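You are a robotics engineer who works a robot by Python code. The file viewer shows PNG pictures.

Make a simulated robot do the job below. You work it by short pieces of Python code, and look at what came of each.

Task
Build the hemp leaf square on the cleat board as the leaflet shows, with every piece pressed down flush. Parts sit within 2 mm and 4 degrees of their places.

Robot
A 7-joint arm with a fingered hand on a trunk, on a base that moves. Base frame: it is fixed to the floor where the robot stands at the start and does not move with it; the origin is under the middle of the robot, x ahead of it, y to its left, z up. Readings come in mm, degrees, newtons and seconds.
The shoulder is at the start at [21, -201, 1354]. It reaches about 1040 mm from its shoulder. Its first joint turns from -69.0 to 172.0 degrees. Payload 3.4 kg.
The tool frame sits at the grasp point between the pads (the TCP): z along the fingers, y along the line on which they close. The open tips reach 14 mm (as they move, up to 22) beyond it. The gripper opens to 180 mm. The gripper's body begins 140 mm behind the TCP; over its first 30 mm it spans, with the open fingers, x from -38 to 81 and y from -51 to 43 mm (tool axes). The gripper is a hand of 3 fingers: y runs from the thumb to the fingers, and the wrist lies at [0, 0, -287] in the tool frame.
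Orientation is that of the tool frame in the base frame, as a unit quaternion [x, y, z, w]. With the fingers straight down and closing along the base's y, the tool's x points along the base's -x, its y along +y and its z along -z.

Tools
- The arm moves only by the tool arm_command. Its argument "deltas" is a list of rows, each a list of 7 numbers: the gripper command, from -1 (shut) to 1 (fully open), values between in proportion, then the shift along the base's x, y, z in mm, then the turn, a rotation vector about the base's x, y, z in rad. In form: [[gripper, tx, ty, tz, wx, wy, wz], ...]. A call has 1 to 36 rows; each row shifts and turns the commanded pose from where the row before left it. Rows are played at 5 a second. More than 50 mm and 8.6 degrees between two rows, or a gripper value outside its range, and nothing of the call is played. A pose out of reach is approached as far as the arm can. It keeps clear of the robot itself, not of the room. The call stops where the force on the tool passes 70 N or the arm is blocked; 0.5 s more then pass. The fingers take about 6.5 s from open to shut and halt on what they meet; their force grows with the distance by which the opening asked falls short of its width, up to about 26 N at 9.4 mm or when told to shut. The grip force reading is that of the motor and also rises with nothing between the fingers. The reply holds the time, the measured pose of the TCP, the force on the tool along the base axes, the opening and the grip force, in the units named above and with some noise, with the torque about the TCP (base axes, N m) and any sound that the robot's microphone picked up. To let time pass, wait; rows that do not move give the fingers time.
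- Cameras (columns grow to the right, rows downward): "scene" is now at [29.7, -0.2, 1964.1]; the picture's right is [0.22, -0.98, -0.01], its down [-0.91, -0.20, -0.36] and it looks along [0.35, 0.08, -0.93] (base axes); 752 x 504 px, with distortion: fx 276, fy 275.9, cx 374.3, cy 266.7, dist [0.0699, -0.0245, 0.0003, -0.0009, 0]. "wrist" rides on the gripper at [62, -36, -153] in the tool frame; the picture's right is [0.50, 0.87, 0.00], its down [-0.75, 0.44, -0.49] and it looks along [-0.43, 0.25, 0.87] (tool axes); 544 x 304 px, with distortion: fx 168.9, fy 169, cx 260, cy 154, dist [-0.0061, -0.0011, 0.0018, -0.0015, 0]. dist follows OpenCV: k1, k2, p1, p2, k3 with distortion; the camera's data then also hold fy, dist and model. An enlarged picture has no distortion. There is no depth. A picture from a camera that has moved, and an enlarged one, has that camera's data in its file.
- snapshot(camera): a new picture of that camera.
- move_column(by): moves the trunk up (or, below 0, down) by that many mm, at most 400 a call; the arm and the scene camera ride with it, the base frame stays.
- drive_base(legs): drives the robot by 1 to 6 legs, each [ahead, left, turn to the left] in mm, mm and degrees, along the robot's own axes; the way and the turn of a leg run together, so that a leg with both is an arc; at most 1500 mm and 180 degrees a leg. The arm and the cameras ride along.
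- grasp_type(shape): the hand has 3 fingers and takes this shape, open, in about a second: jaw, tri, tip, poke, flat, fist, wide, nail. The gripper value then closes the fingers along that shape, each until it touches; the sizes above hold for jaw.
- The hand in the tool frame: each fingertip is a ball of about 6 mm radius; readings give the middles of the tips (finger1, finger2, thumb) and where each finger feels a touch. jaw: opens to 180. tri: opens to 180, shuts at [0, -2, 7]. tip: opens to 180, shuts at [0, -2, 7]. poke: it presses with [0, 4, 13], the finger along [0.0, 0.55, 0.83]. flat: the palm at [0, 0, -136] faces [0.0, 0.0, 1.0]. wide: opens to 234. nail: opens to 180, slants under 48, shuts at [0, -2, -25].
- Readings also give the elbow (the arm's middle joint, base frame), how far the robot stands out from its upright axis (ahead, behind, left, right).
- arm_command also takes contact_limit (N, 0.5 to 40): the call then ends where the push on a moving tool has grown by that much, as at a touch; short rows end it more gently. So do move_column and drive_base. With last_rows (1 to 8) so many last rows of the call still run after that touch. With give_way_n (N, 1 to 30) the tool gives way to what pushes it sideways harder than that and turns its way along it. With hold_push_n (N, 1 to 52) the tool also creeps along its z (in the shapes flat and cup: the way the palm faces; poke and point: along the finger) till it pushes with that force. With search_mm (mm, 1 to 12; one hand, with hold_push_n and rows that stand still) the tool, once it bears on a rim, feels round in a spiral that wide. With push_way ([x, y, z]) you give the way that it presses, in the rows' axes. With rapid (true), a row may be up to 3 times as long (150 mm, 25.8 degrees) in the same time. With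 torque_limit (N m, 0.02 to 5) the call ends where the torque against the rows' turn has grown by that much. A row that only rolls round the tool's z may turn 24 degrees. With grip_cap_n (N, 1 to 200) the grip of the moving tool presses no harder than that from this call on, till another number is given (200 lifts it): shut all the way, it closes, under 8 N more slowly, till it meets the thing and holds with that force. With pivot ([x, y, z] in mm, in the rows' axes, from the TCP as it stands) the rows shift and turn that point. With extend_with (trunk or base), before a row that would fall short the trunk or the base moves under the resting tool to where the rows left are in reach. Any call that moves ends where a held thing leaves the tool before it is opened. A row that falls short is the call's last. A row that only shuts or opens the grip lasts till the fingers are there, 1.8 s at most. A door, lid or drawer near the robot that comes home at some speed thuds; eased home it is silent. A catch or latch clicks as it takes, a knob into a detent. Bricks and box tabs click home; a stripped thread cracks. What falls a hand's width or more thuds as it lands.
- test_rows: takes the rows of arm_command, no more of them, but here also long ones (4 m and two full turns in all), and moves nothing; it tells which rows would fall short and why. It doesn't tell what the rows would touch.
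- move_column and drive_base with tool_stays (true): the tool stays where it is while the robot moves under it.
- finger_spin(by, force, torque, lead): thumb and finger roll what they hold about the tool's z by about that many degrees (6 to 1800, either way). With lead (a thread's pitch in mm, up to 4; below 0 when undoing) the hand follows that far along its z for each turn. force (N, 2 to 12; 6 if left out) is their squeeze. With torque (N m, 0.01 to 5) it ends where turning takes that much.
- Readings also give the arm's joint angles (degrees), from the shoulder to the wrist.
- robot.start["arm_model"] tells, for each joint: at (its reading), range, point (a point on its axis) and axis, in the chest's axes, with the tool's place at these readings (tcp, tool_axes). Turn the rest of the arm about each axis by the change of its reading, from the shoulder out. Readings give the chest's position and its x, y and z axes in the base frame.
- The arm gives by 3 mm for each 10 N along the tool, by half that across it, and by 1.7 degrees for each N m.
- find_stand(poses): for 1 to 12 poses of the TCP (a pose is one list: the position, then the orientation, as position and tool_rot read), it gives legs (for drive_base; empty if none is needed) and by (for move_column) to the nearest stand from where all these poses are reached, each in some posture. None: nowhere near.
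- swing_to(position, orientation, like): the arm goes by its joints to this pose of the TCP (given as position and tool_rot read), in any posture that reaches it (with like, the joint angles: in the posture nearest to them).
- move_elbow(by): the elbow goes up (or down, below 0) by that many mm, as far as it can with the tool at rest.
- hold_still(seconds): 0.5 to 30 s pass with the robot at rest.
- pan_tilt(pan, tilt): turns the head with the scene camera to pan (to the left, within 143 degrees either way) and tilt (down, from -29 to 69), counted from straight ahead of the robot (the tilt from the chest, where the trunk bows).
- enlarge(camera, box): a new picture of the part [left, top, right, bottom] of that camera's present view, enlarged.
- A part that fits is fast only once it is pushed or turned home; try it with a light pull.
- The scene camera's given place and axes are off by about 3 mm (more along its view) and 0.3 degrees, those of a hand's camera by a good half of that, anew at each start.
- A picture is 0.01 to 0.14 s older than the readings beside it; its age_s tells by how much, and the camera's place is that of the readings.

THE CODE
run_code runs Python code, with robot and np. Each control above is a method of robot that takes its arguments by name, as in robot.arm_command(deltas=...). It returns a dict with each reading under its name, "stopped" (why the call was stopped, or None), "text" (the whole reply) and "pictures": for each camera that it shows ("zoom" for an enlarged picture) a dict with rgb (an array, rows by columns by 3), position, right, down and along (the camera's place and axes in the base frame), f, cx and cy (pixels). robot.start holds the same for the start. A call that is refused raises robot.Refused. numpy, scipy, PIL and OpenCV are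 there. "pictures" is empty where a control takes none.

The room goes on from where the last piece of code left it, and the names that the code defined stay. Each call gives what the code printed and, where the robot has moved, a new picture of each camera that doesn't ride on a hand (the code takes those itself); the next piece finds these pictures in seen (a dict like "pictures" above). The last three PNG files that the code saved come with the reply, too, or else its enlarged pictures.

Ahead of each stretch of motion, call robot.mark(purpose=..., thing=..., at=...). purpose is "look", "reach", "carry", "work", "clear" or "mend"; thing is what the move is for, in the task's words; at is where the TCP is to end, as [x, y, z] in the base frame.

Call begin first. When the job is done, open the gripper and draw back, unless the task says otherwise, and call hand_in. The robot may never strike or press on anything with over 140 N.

Request:
begin()

```text
The code runs in /workdir/runs/start0.
t: 0.0
position: [312.4, -471.7, 1095.6]
tool_rot: [0.0, 1.0, 0.0, 0.0]
force: [0.0, 0.4, -0.1]
wrist_torque: [-0.02, -0.01, -0.01]
width: 179.7
grasp_force: 0.0
shape: jaw
fingertips: [[83.3, 47.6, 7.3], [-83.4, 48.7, 7.0], [-0.1, -95.2, 6.8]]
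joint angles: [86.8, 101.6, -81.9, 115.8, -87.6, 94.0, 104.2]
elbow: [-27.3, -583.7, 1362.7]
trunk travel left (down, up): [-460.0, 83.0]
robot x, y, heading: [4.0, -0.9, -0.0]
stands out: [403.0, 266.0, 243.0, 656.0]
chest position: [2.1, -8.4, 1353.4]
chest axes: [[1.0, 0.0, -0.0045], [0.0, 1.0, 0.0063], [0.0045, -0.0063, 1.0]]
head pan, tilt: [12.5, 68.8]
at 0 s; pictures: scene
```

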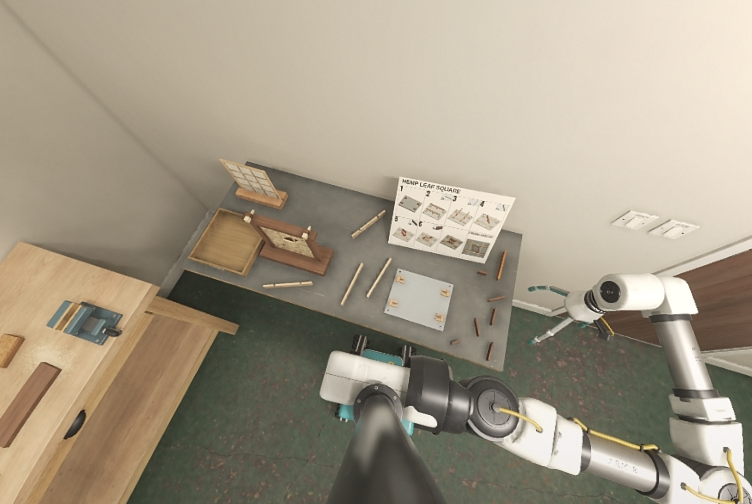

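```python
from PIL import Image
import json
def save(p,name,scale=1):
    im=Image.fromarray(p['rgb'].astype(np.uint8))
    if scale!=1: im=im.resize((int(im.width*scale),int(im.height*scale)),Image.LANCZOS)
    im.save(name)
r=robot.enlarge(camera='scene',box=[380,170,525,270])
print(r['text']); z=r['pictures']['zoom']; print(z['rgb'].shape, {k:v for k,v in z.items() if k!='rgb'})
save(z,'a.png')
r=robot.enlarge(camera='scene',box=[370,240,530,370])
save(r['pictures']['zoom'],'b.png')
r=robot.enlarge(camera='scene',box=[240,190,410,320])
save(r['pictures']['zoom'],'c.png')
print(robot.start.keys()); print(robot.start['arm_model'])
```

```text
5.07 times; it has an f, cx and cy of its own
(503, 752, 3) {'position': array([ 2.9700e+01, -2.0000e-01,  1.9641e+03]), 'right': array([ 0.2169, -0.9762, -0.0063]), 'down': array([-0.9102, -0.1998, -0.3628]), 'along': array([ 0.3529,  0.0844, -0.9319]), 'f': 1399.5, 'cx': -14.2, 'cy': 486.5, 'age_s': 0.048}
dict_keys(['stopped', 'text', 't', 'position', 'tool_rot', 'force', 'wrist_torque', 'width', 'grasp_force', 'shape', 'fingertips', 'joint angles', 'elbow', 'trunk travel left (down, up)', 'robot x, y, heading', 'stands out', 'chest position', 'chest axes', 'head pan, tilt', 'pictures', 'arm_model'])
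{'at': [86.78, 101.62, -81.9, 115.75, -87.65, 94.04, 104.2], 'range': [[-66.0, 170.0], [-23.0, 147.0], [-147.0, 147.0], [2.0, 144.0], [-164.0, 164.0], [-115.0, 115.0], [-172.0, 172.0]], 'point': [[18.7, -117.6, 1.3], [18.7, -192.5, 1.8], [-4.5, -305.5, 3.8], [-27.3, -575.7, 11.3], [90.3, -578.8, 21.2], [307.4, -455.0, 37.7], [307.7, -455.7, -17.3]], 'axis': [[0.0, -1.0, 0.0063], [-0.0552, -0.0063, -0.9985], [-0.2011, -0.9794, 0.0173], [-0.083, 0.0346, 0.9959], [0.9665, 0.2464, 0.072], [-0.2461, 0.9692, -0.013], [0.0048, -0.0122, -0.9999]], 'slides': [False, False, False, False, False, False, False], 'tcp': [308.8, -458.5, -249.5], 'tool_axes': [[-1.0, -0.0008, -0.0048], [-0.0008, 0.9999, -0.0122], [0.0048, -0.0122, -0.9999]]}
at 0 s; pictures: a.png, b.png, c.png
```

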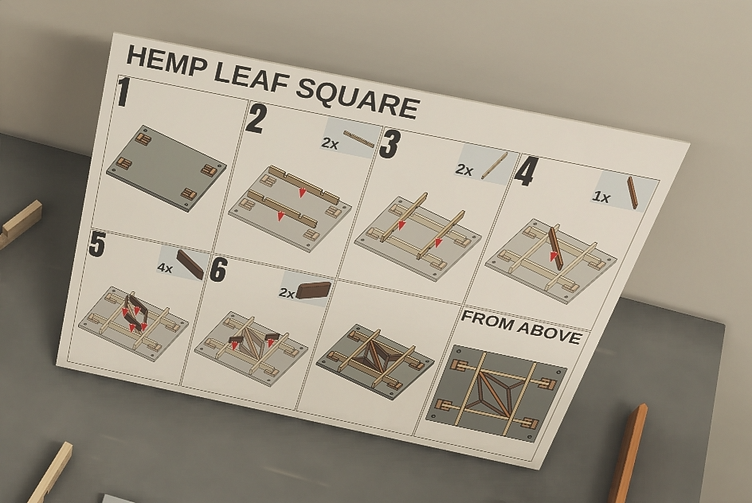

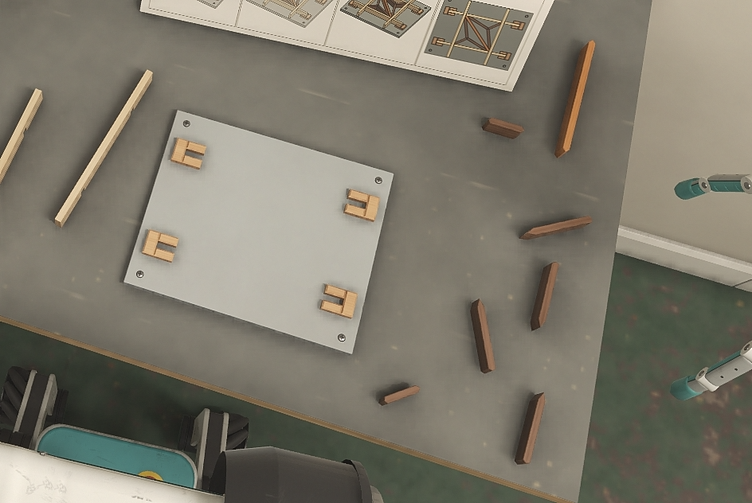

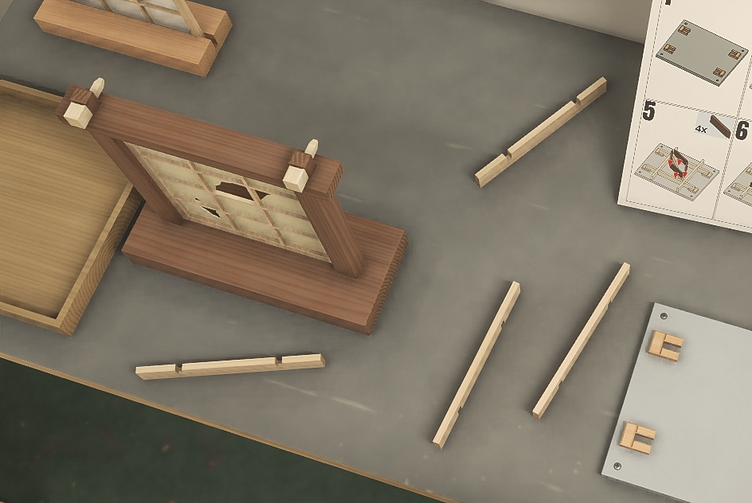

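```python
def zoom(box,name,cam='scene',scale=1):
    r=robot.enlarge(camera=cam,box=box); z=r['pictures']['zoom']; save(z,name,scale); return z
z=zoom([388,180,460,228],'a.png',scale=1.5)
z=zoom([446,190,518,238],'b.png',scale=1.5)
z=zoom([385,212,457,260],'c.png',scale=1.5)
```

```text
at 0 s; pictures: a.png, b.png, c.png
```

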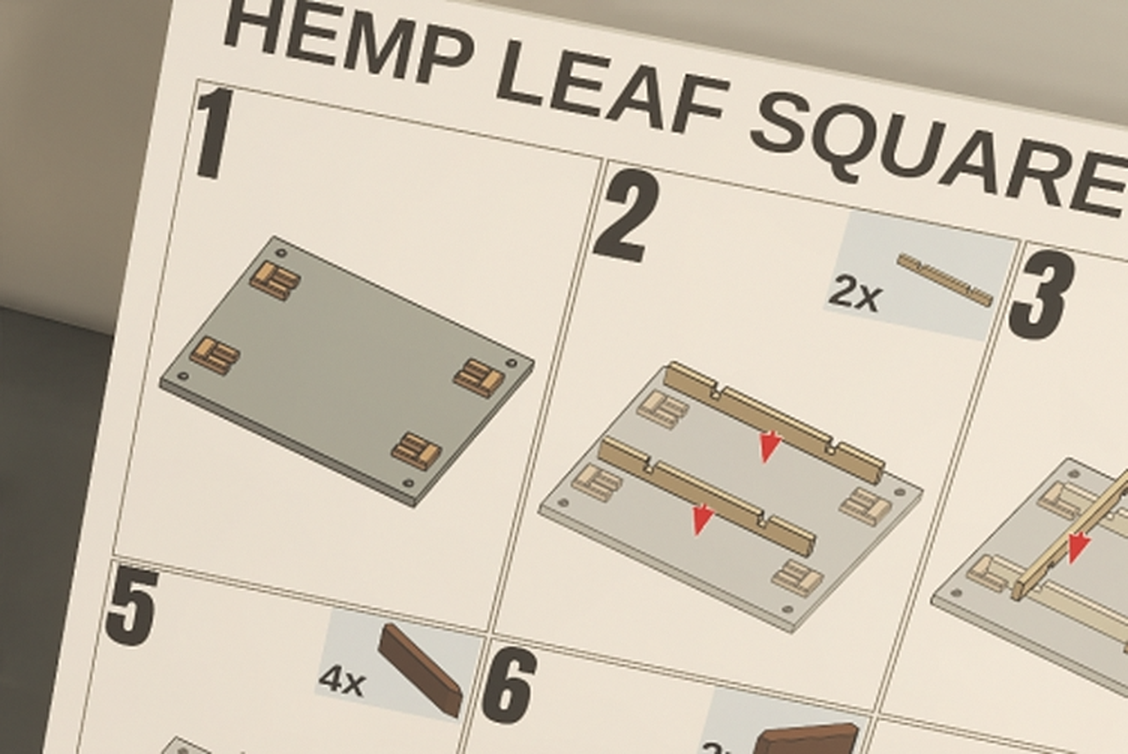

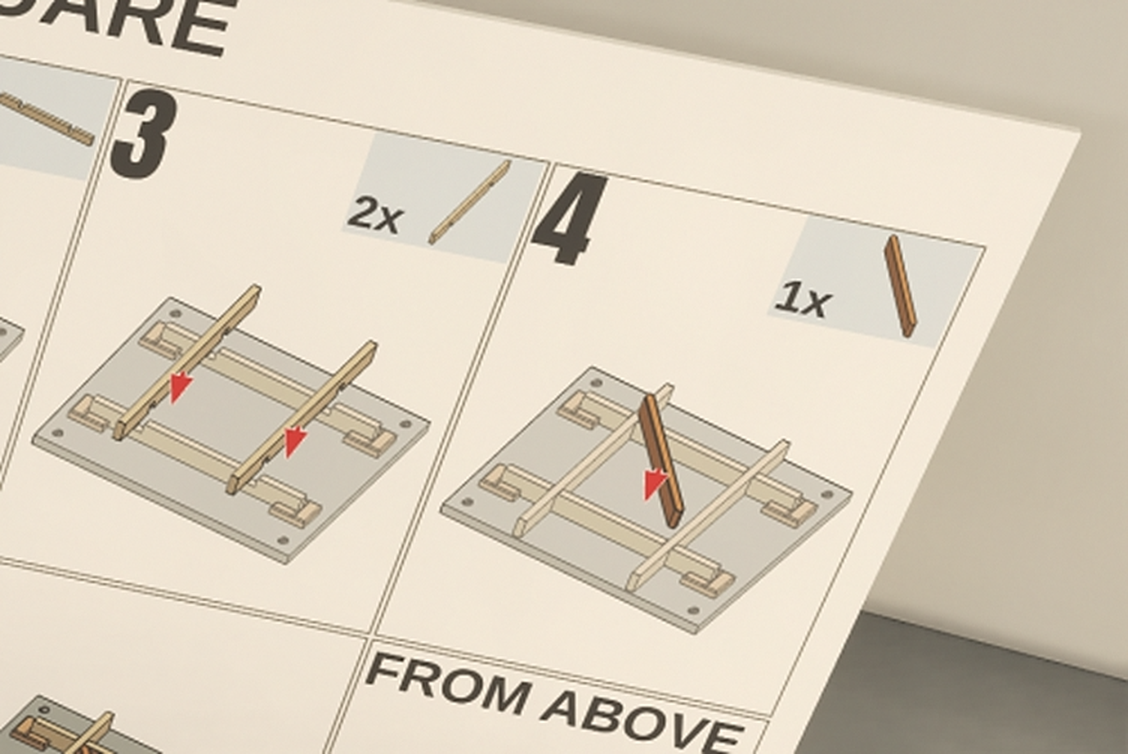

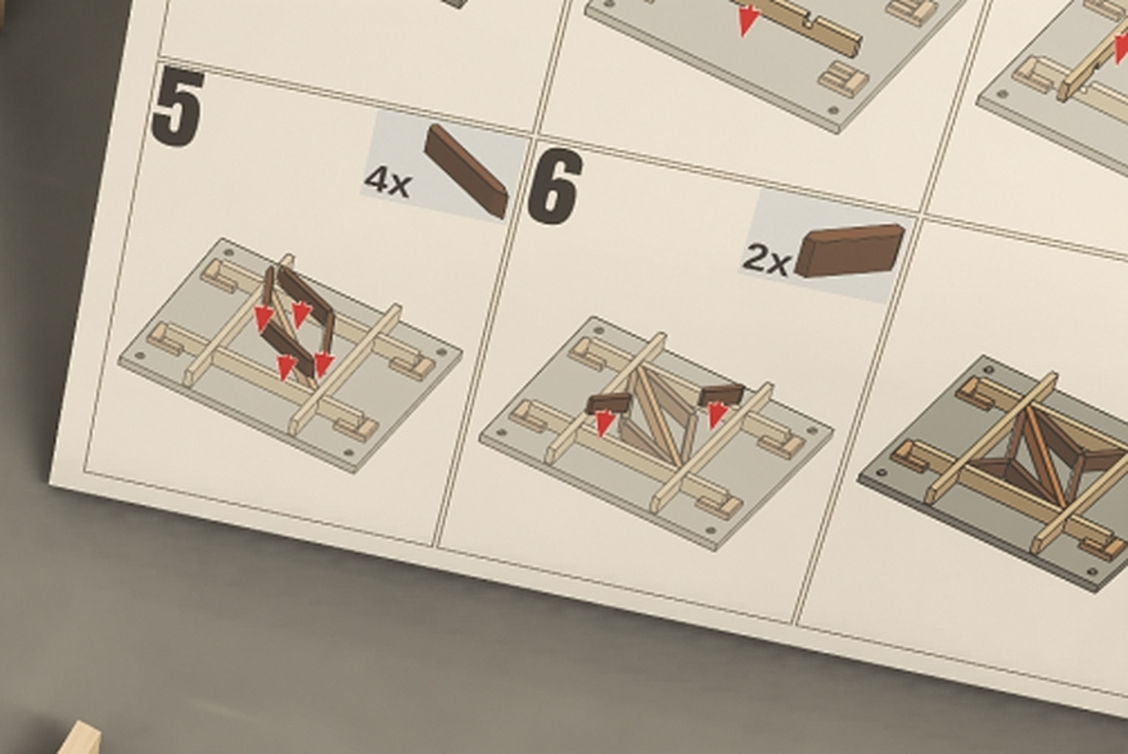

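```python
z=zoom([440,225,500,265],'a.png',scale=1.5)
z=zoom([440,290,530,365],'b.png',scale=1.5)
z=zoom([455,245,530,310],'c.png',scale=1.5)
```

```text
at 0 s; pictures: a.png, b.png, c.png
```

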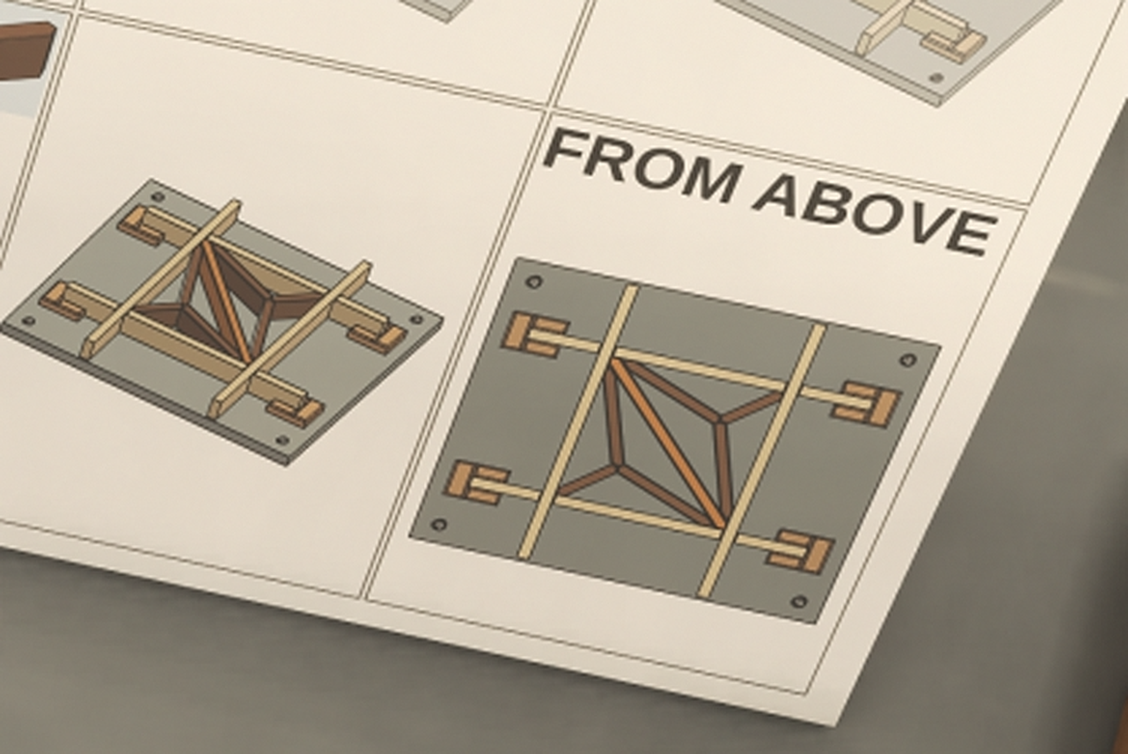

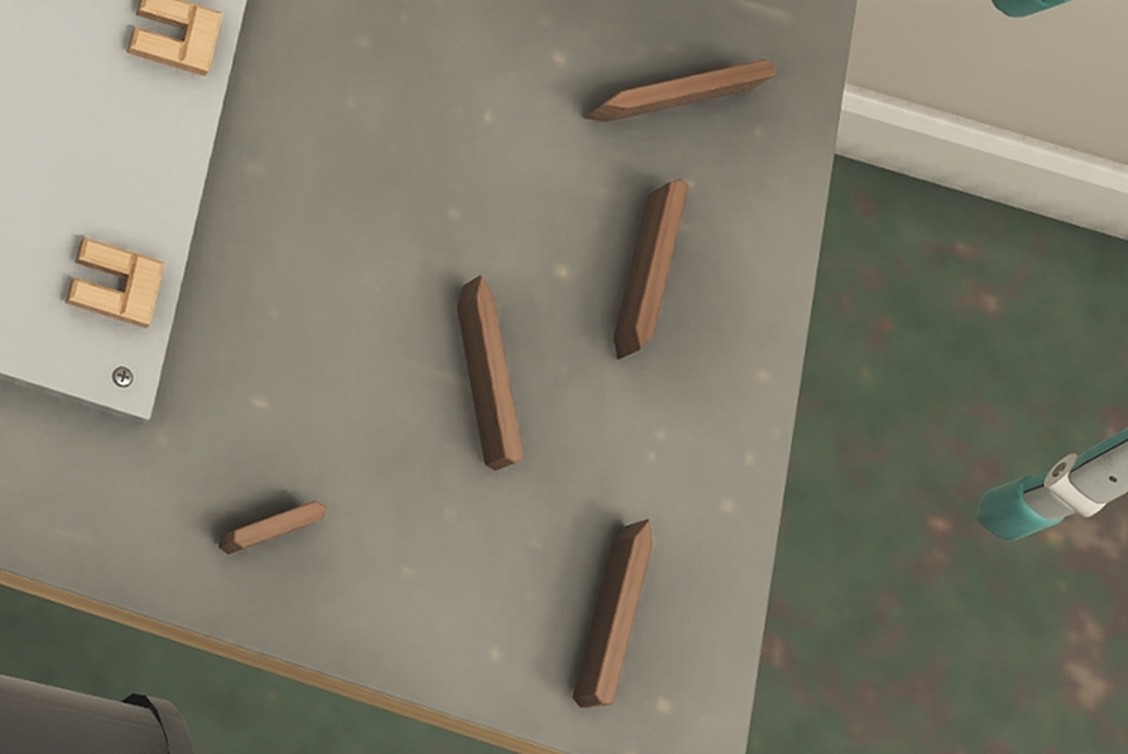

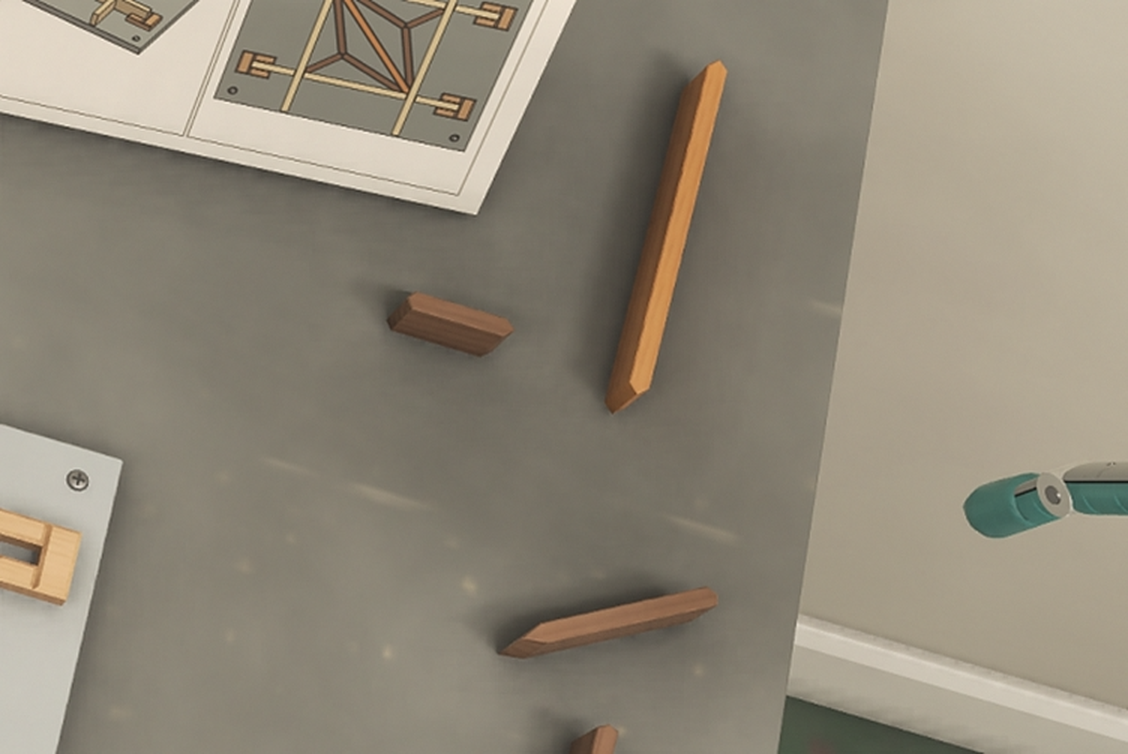

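```python
r=robot.snapshot(camera='wrist'); w0=r['pictures']['wrist']; print({k:v for k,v in w0.items() if k!='rgb'})
save(w0,'a.png',2)
r=robot.snapshot(camera='scene'); s0=r['pictures']['scene']; print({k:v for k,v in s0.items() if k!='rgb'}); print(r['text'])
z=zoom([375,260,465,335],'b.png',scale=1.5); print({k:v for k,v in z.items() if k!='rgb'})
z=zoom([510,260,635,350],'c.png',scale=1.5)
```

```text
{'position': array([ 247.2, -509.3, 1250.1]), 'right': array([-0.4993,  0.8664,  0.0009]), 'down': array([0.7551, 0.4347, 0.4908]), 'along': array([ 0.4249,  0.2457, -0.8713]), 'f': 168.9, 'cx': 260.0, 'cy': 154.0, 'fy': 169.0, 'dist': array([-0.0061, -0.0011,  0.0018, -0.0015,  0.    ]), 'model': 'radial', 'age_s': 0.043}
{'position': array([ 2.9700e+01, -2.0000e-01,  1.9641e+03]), 'right': array([ 0.2169, -0.9762, -0.0063]), 'down': array([-0.9102, -0.1998, -0.3628]), 'along': array([ 0.3529,  0.0844, -0.9319]), 'f': 276.0, 'cx': 374.3, 'cy': 266.7, 'fy': 275.9, 'dist': array([ 0.0699, -0.0245,  0.0003, -0.0009,  0.    ]), 'model': 'radial', 'age_s': 0.048}
taken
{'position': array([ 2.9700e+01, -2.0000e-01,  1.9641e+03]), 'right': array([ 0.2169, -0.9762, -0.0063]), 'down': array([-0.9102, -0.1998, -0.3628]), 'along': array([ 0.3529,  0.0844, -0.9319]), 'f': 1861.1, 'cx': 69.7, 'cy': 44.9, 'age_s': 0.048}
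at 0 s; pictures: a.png, b.png, c.png
```

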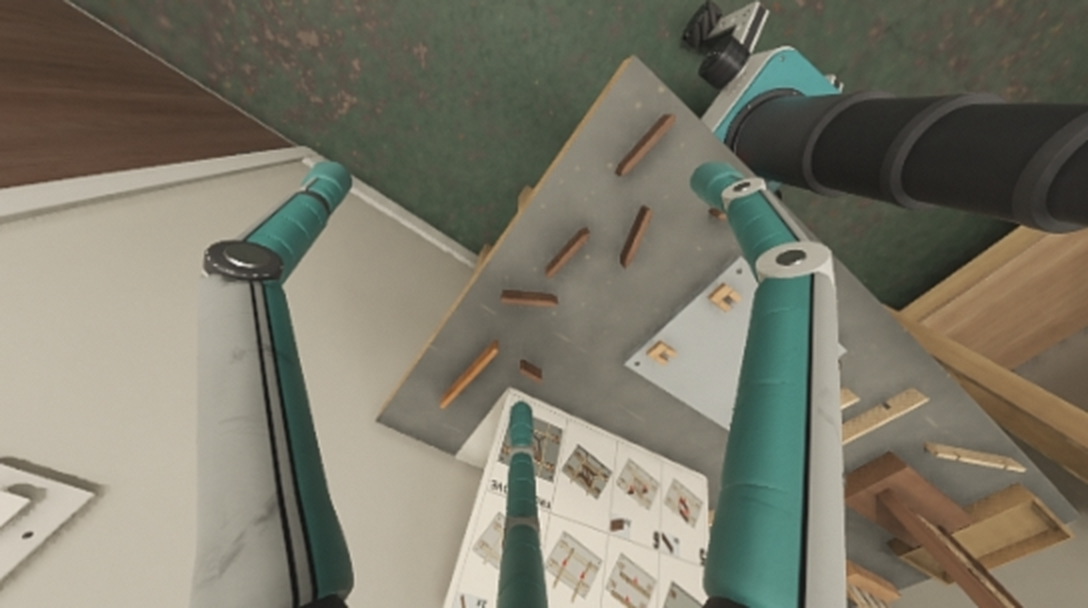

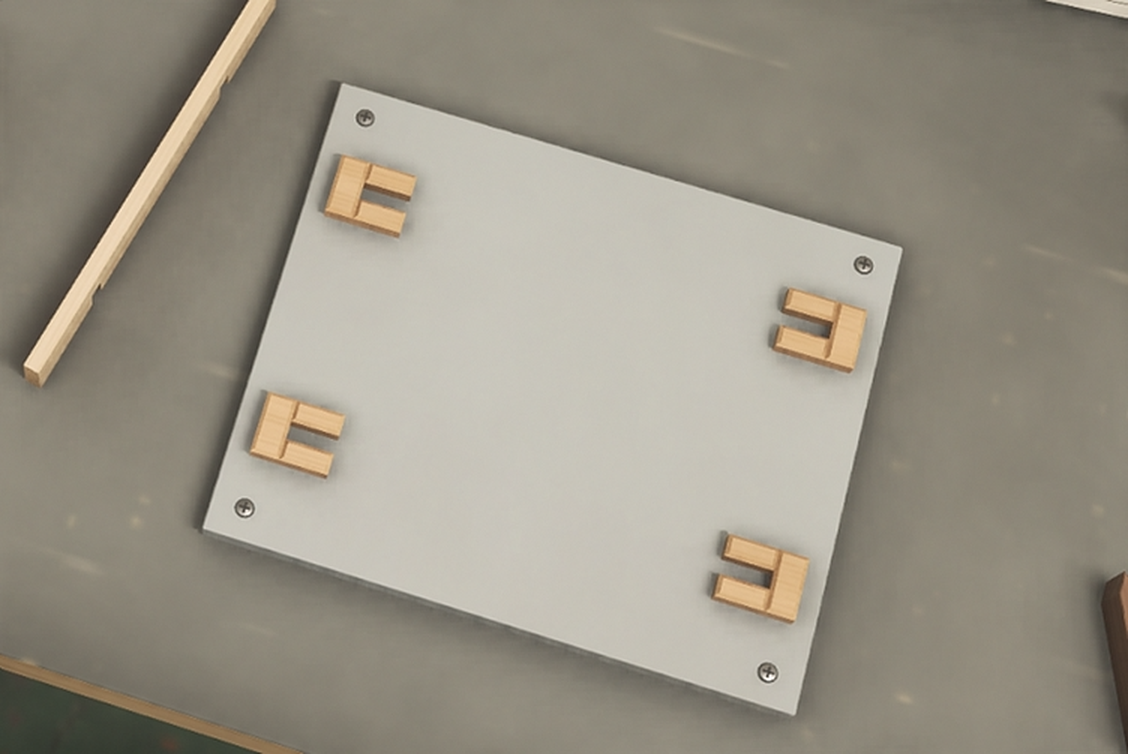

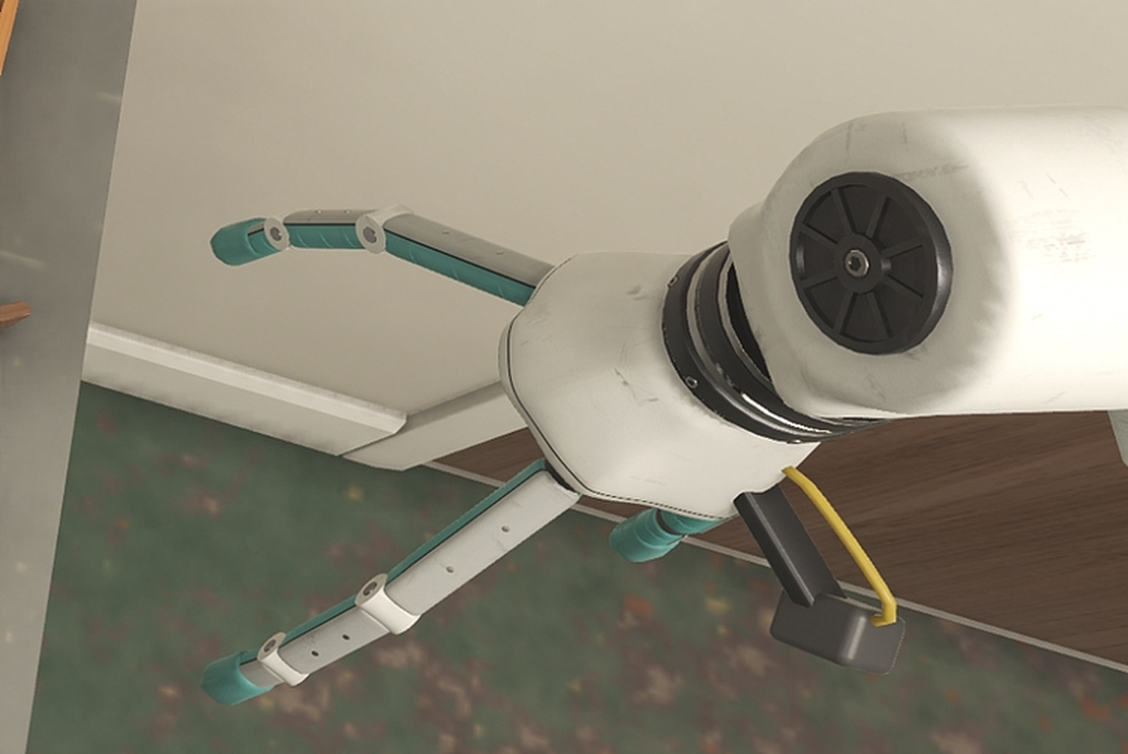

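```python
import cv2
from scipy.spatial.transform import Rotation as Rot
def ray(p,u,v):
    if 'dist' in p and p.get('dist') is not None:
        K=np.array([[p['f'],0,p['cx']],[0,p.get('fy',p['f']),p['cy']],[0,0,1]])
        x,y=cv2.undistortPoints(np.array([[[u,v]]],float),K,np.array(p['dist'],float))[0,0]
    else:
        x=(u-p['cx'])/p['f']; y=(v-p['cy'])/p['f']
    d=x*np.array(p['right'])+y*np.array(p['down'])+np.array(p['along'])
    return np.array(p['position'],float), d/np.linalg.norm(d)
def onz(p,u,v,z):
    o,d=ray(p,u,v); return o+d*(z-o[2])/d[2]
def proj(p,X):
    X=np.asarray(X,float); D=X-np.array(p['position'])
    zc=D@np.array(p['along']); x=D@np.array(p['right'])/zc; y=D@np.array(p['down'])/zc
    if 'dist' in p and p.get('dist') is not None:
        k1,k2,p1,p2,k3=p['dist']; r2=x*x+y*y; rad=1+k1*r2+k2*r2**2+k3*r2**3
        x,y=x*rad+2*p1*x*y+p2*(r2+2*x*x), y*rad+p1*(r2+2*y*y)+2*p2*x*y
    return np.stack([p['cx']+p['f']*x,p['cy']+p.get('fy',p['f'])*y],-1)
def tri(rays):
    A=np.zeros((3,3));b=np.zeros(3)
    for o,d in rays:
        M=np.eye(3)-np.outer(d,d);A+=M;b+=M@o
    X=np.linalg.solve(A,b)
    return X,[np.linalg.norm(np.cross(X-o,d)) for o,d in rays]
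sb=zoom([375,260,465,335],'tmp.png')
sr1=zoom([440,290,530,365],'tmp.png')
sr2=zoom([455,245,530,310],'tmp.png')
wz1=zoom([295,120,395,200],'a.png',cam='wrist',scale=2); print(wz1['rgb'].shape,wz1['f'])
wz2=zoom([210,135,300,210],'b.png',cam='wrist',scale=2)
wz3=zoom([260,50,350,145],'c.png',cam='wrist',scale=2)
```

```text
(307, 544, 3) 644.3
at 0 s; pictures: a.png, b.png, c.png
```

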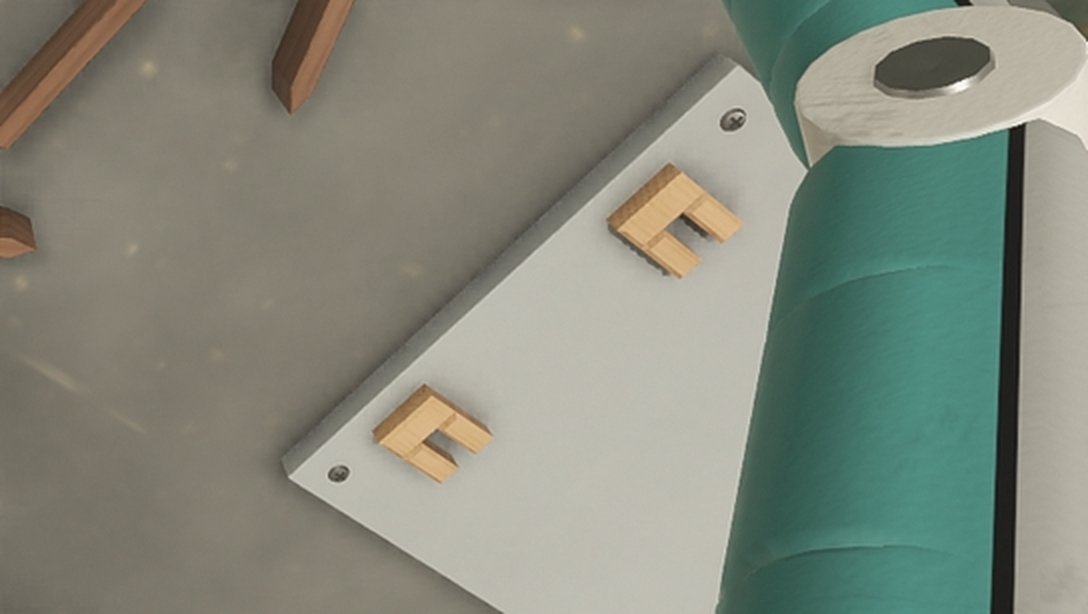

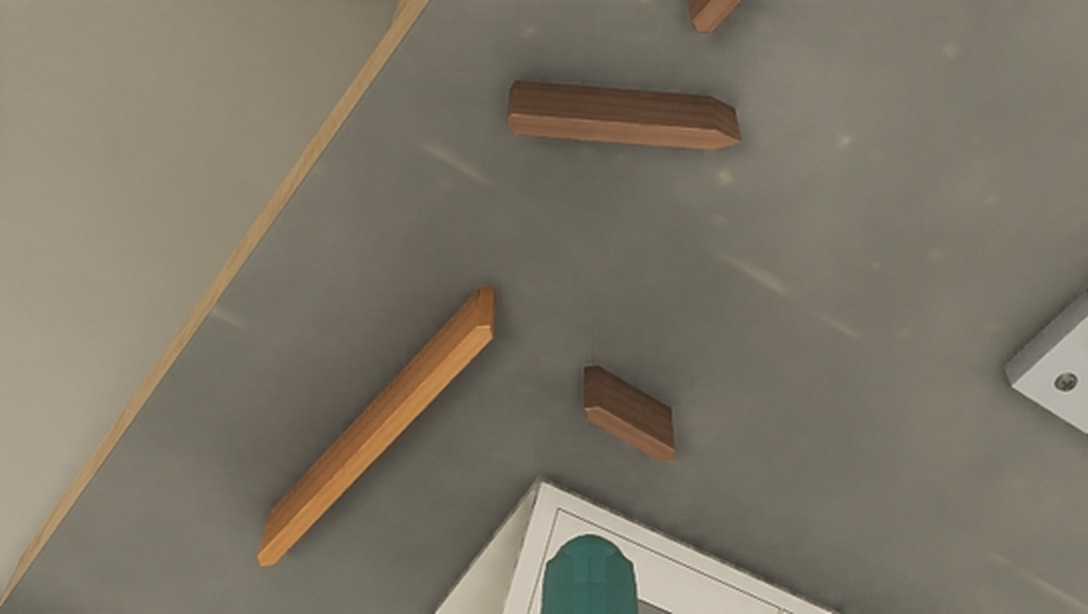

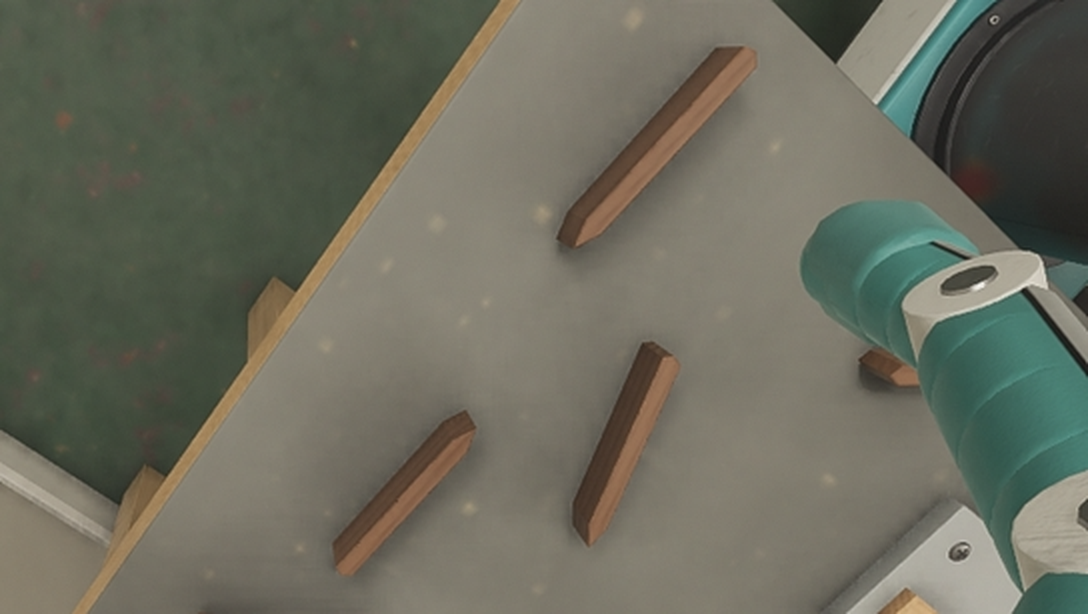

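```python
def R_(p,u,v,s): return ray(p,(u+.5)/s-.5,(v+.5)/s-.5)
def T(name,*a):
    X,e=tri([R_(*x) for x in a]); print(name,X.round(1),np.round(e,1)); return X
T('screw FR',(sb,863,265,1.5),(wz1,338,473,2))
T('screw NR',(sb,767,672,1.5),(wz1,733,120,2))
T('corner FR top',(sb,902,248,1.5),(wz1,289,477,2))
T('speck',(sr1,562,271,1.5),(wz3,470,508,2))
T('speck',(sr1,664,705,1.5),(wz3,633,18,2))
T('speck',(sr1,495,653,1.5),(wz3,776,147,2))
T('speck',(sr1,727,505,1.5),(wz3,436,223,2))
T('speck',(sr2,469,584,1.5),(wz2,725,177,2))
T('speck',(sr2,388,652,1.5),(wz2,845,140,2))
T('diag near top',(sr2,639,395,1.5),(wz2,491,325,2))
T('diag near bot',(sr2,613,414,1.5),(wz2,494,288,2))
T('diag far top',(sr2,720,60,1.5),(wz2,261,564,2))
```

```text
screw FR [ 422.4 -220.5  879.8] [0. 0.]
screw NR [ 252.4 -204.1  880. ] [0.6 0.6]
corner FR top [ 432.8 -234.9  880.1] [0.1 0.1]
speck [ 330.9 -367.7  871.1] [0.3 0.3]
speck [ 178.3 -416.6  870.1] [1.5 1.5]
speck [ 183.1 -354.4  870. ] [1.2 1.2]
speck [ 255.5 -435.1  871.3] [1. 1.]
speck [ 417.1 -359.9  870.5] [0.4 0.4]
speck [ 386.9 -334.6  870.4] [0.2 0.2]
diag near top [ 489.5 -404.2  894.3] [0.7 0.7]
diag near bot [ 489.9 -404.   872.7] [0.4 0.4]
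diag far top [ 626.1 -425.5  891.5] [1.6 1.6]
at 0 s; pictures: none, as the robot has not moved
```

```python
from PIL import ImageDraw
def ortho(p,cx,cy,z,hw,hh,ppm=6,name=None,grid=10,ang=0):
    # image up = +x, image right = -y
    W=int(2*hw*ppm);H=int(2*hh*ppm)
    uu,vv=np.meshgrid(np.arange(W),np.arange(H))
    a=-(vv-H/2)/ppm; b=-(uu-W/2)/ppm
    c,s=np.cos(np.radians(ang)),np.sin(np.radians(ang))
    X=np.stack([cx+c*a-s*b,cy+s*a+c*b,np.full(a.shape,z,float)],-1)
    uv=proj(p,X).astype(np.float32)
    im=cv2.remap(p['rgb'].astype(np.uint8),uv[...,0],uv[...,1],cv2.INTER_CUBIC)
    if name:
        I=Image.fromarray(im); d=ImageDraw.Draw(I)
        if grid:
            ox,oy=(cx,cy) if ang==0 else (0,0)
            for x in np.arange(np.ceil((ox-hh)/grid)*grid,ox+hh,grid):
                v=H/2-(x-ox)*ppm; d.text((2,v-5),'%d'%x,fill=(255,255,0))
                for y in np.arange(np.ceil((oy-hw)/grid)*grid,oy+hw,grid):
                    u=W/2-(y-oy)*ppm; d.line([u-1,v,u+1,v],fill=(0,255,255)); d.line([u,v-1,u,v+1],fill=(0,255,255))
            for y in np.arange(np.ceil((oy-hw)/grid)*grid,oy+hw,grid):
                u=W/2-(y-oy)*ppm; d.text((u-10,2),'%d'%y,fill=(255,255,0))
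        I.save(name)
    return im
def zoom_at(X,cam='scene',base=None,k=6):
    if base is None: base=robot.snapshot(camera=cam)['pictures'][cam]
    H,W=base['rgb'].shape[:2]
    u,v=proj(base,X); w=W/k/2; h=H/k/2
    u=min(max(u,w),W-w); v=min(max(v,h),H-h)
    return robot.enlarge(camera=cam,box=[int(round(u-w)),int(round(v-h)),int(round(u+w)),int(round(v+h))])['pictures']['zoom']
for n,uv in dict(A1=(288,284),A2=(368,224),B1=(352,284),B2=(379,277),board=(419,299),leafletBL=(388,243),leafletBR=(485,264),tableNL=(185,269),tableNR=(503,369),tableFR=(522,235)).items(): print(n,onz(s0,*uv,875).round())
zb=zoom_at([330,-105,880],base=s0); print(zb['f'])
ortho(zb,345,-105,888,140,120,4,'a.png',20)
z1=zoom_at([350,110,880],base=s0)
ortho(z1,370,120,892,130,130,4,'b.png',20)
z2=zoom_at([300,-370,880],base=s0)
ortho(z2,300,-370,892,130,130,4,'c.png',20)
```

```text
A1 [291. 428. 875.]
A2 [637. 171. 875.]
B1 [347. 172. 875.]
B2 [401.  69. 875.]
board [ 344. -108.  875.]
leafletBL [564.  64. 875.]
leafletBR [ 554. -353.  875.]
tableNL [265. 859. 875.]
tableNR [ 154. -444.  875.]
tableFR [ 724. -496.  875.]
1658.9
at 0 s; pictures: a.png, b.png, c.png
```

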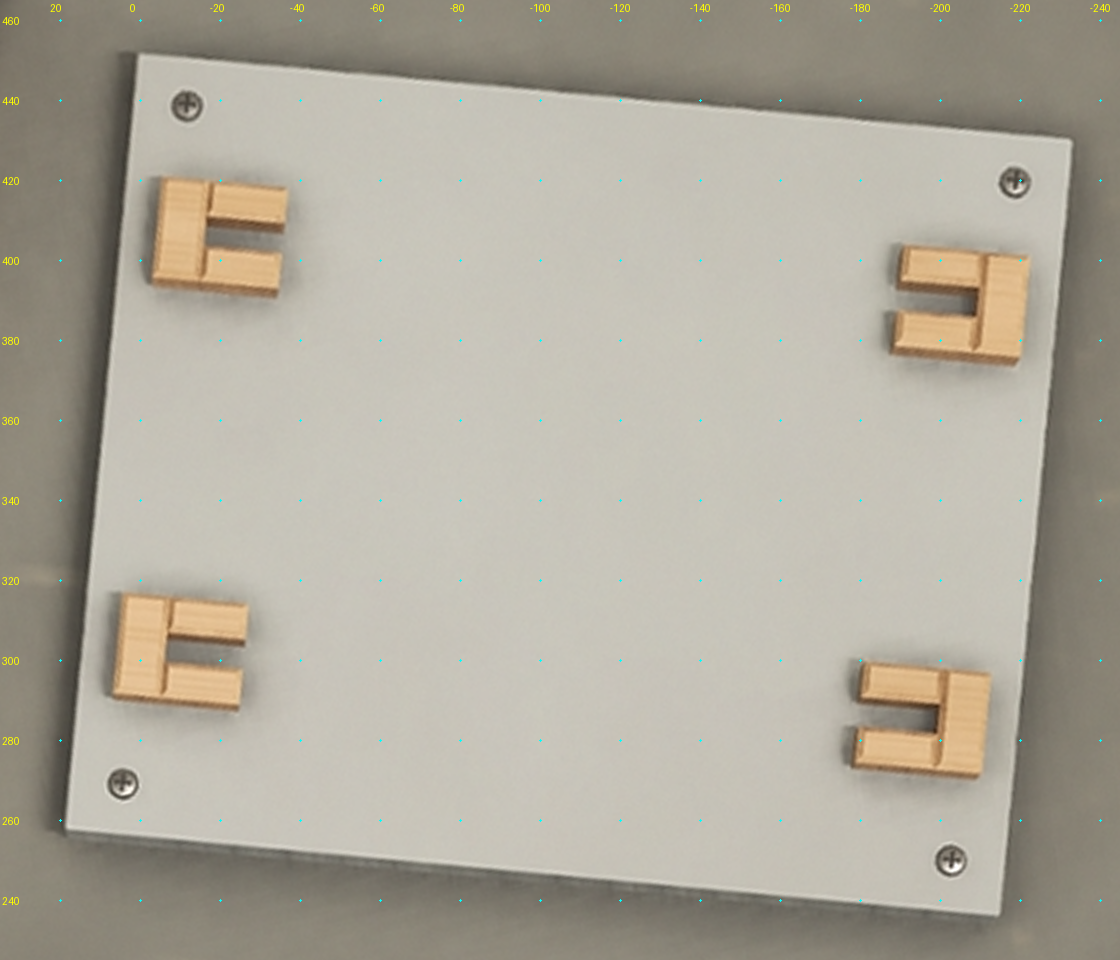

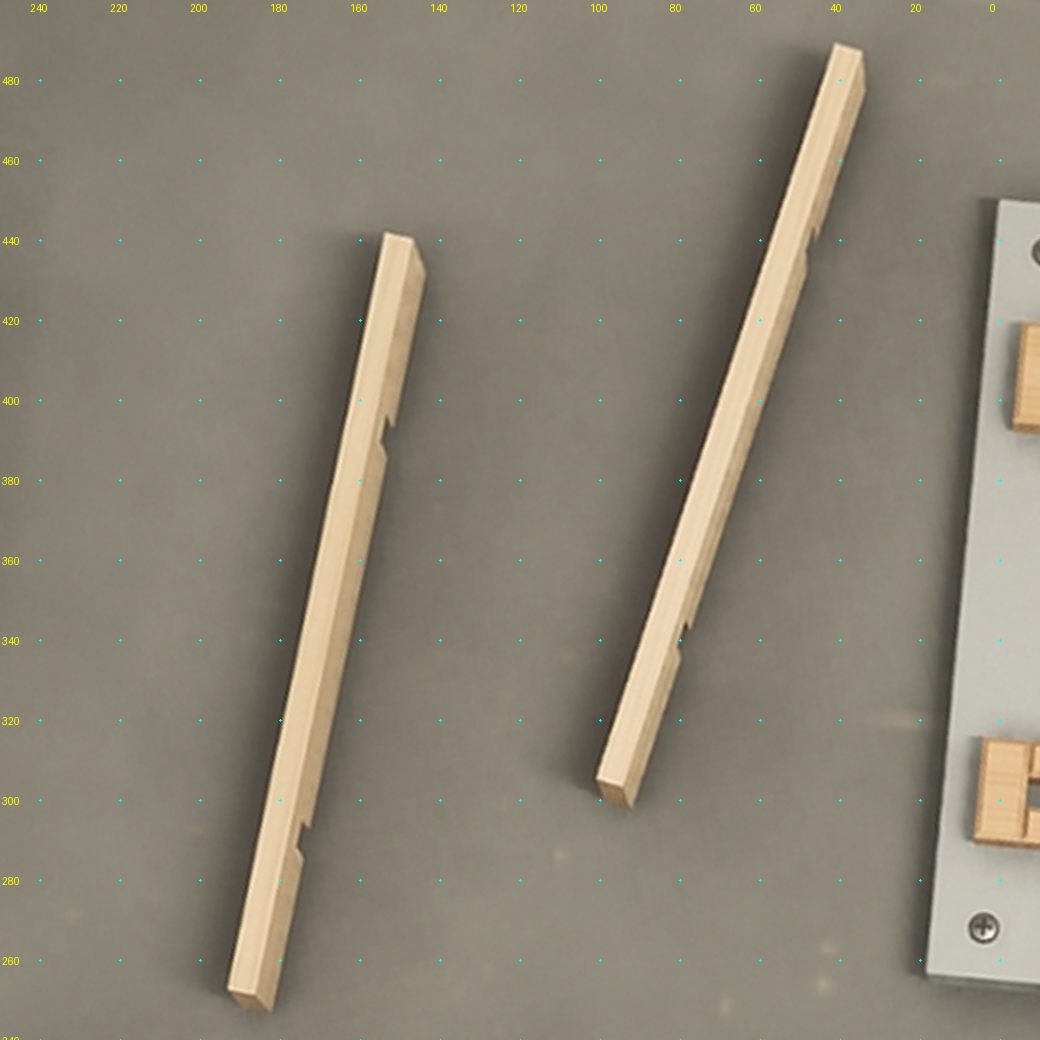

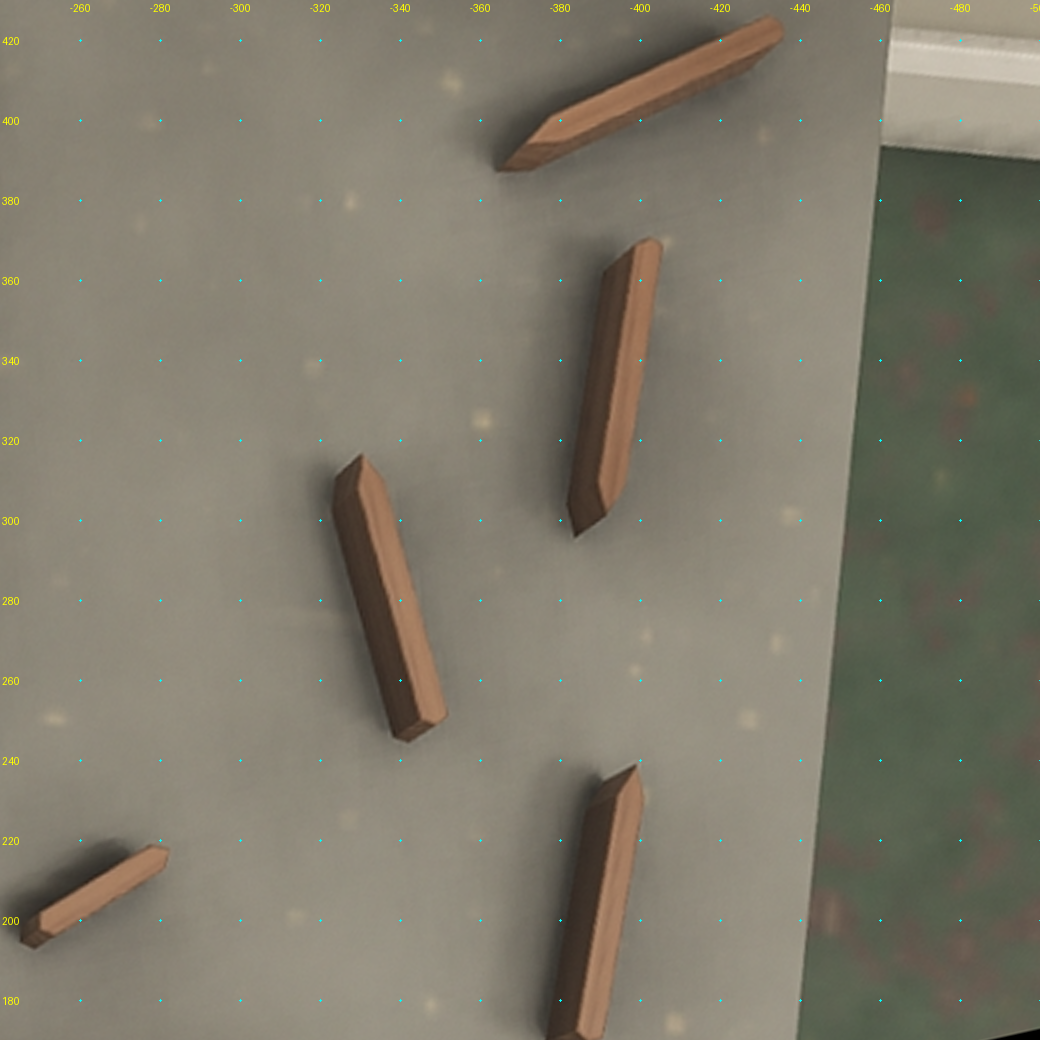

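```python
z3=zoom_at([310,428,880],base=s0)
ortho(z3,320,428,892,130,100,4,'a.png',20)
z4=zoom_at([637,171,880],base=s0)
ortho(z4,630,160,892,130,110,4,'b.png',20)
z5=zoom_at([530,-370,880],base=s0)
ortho(z5,530,-370,892,110,110,4.5,'c.png',20)
```

```text
at 0 s; pictures: a.png, b.png, c.png
```

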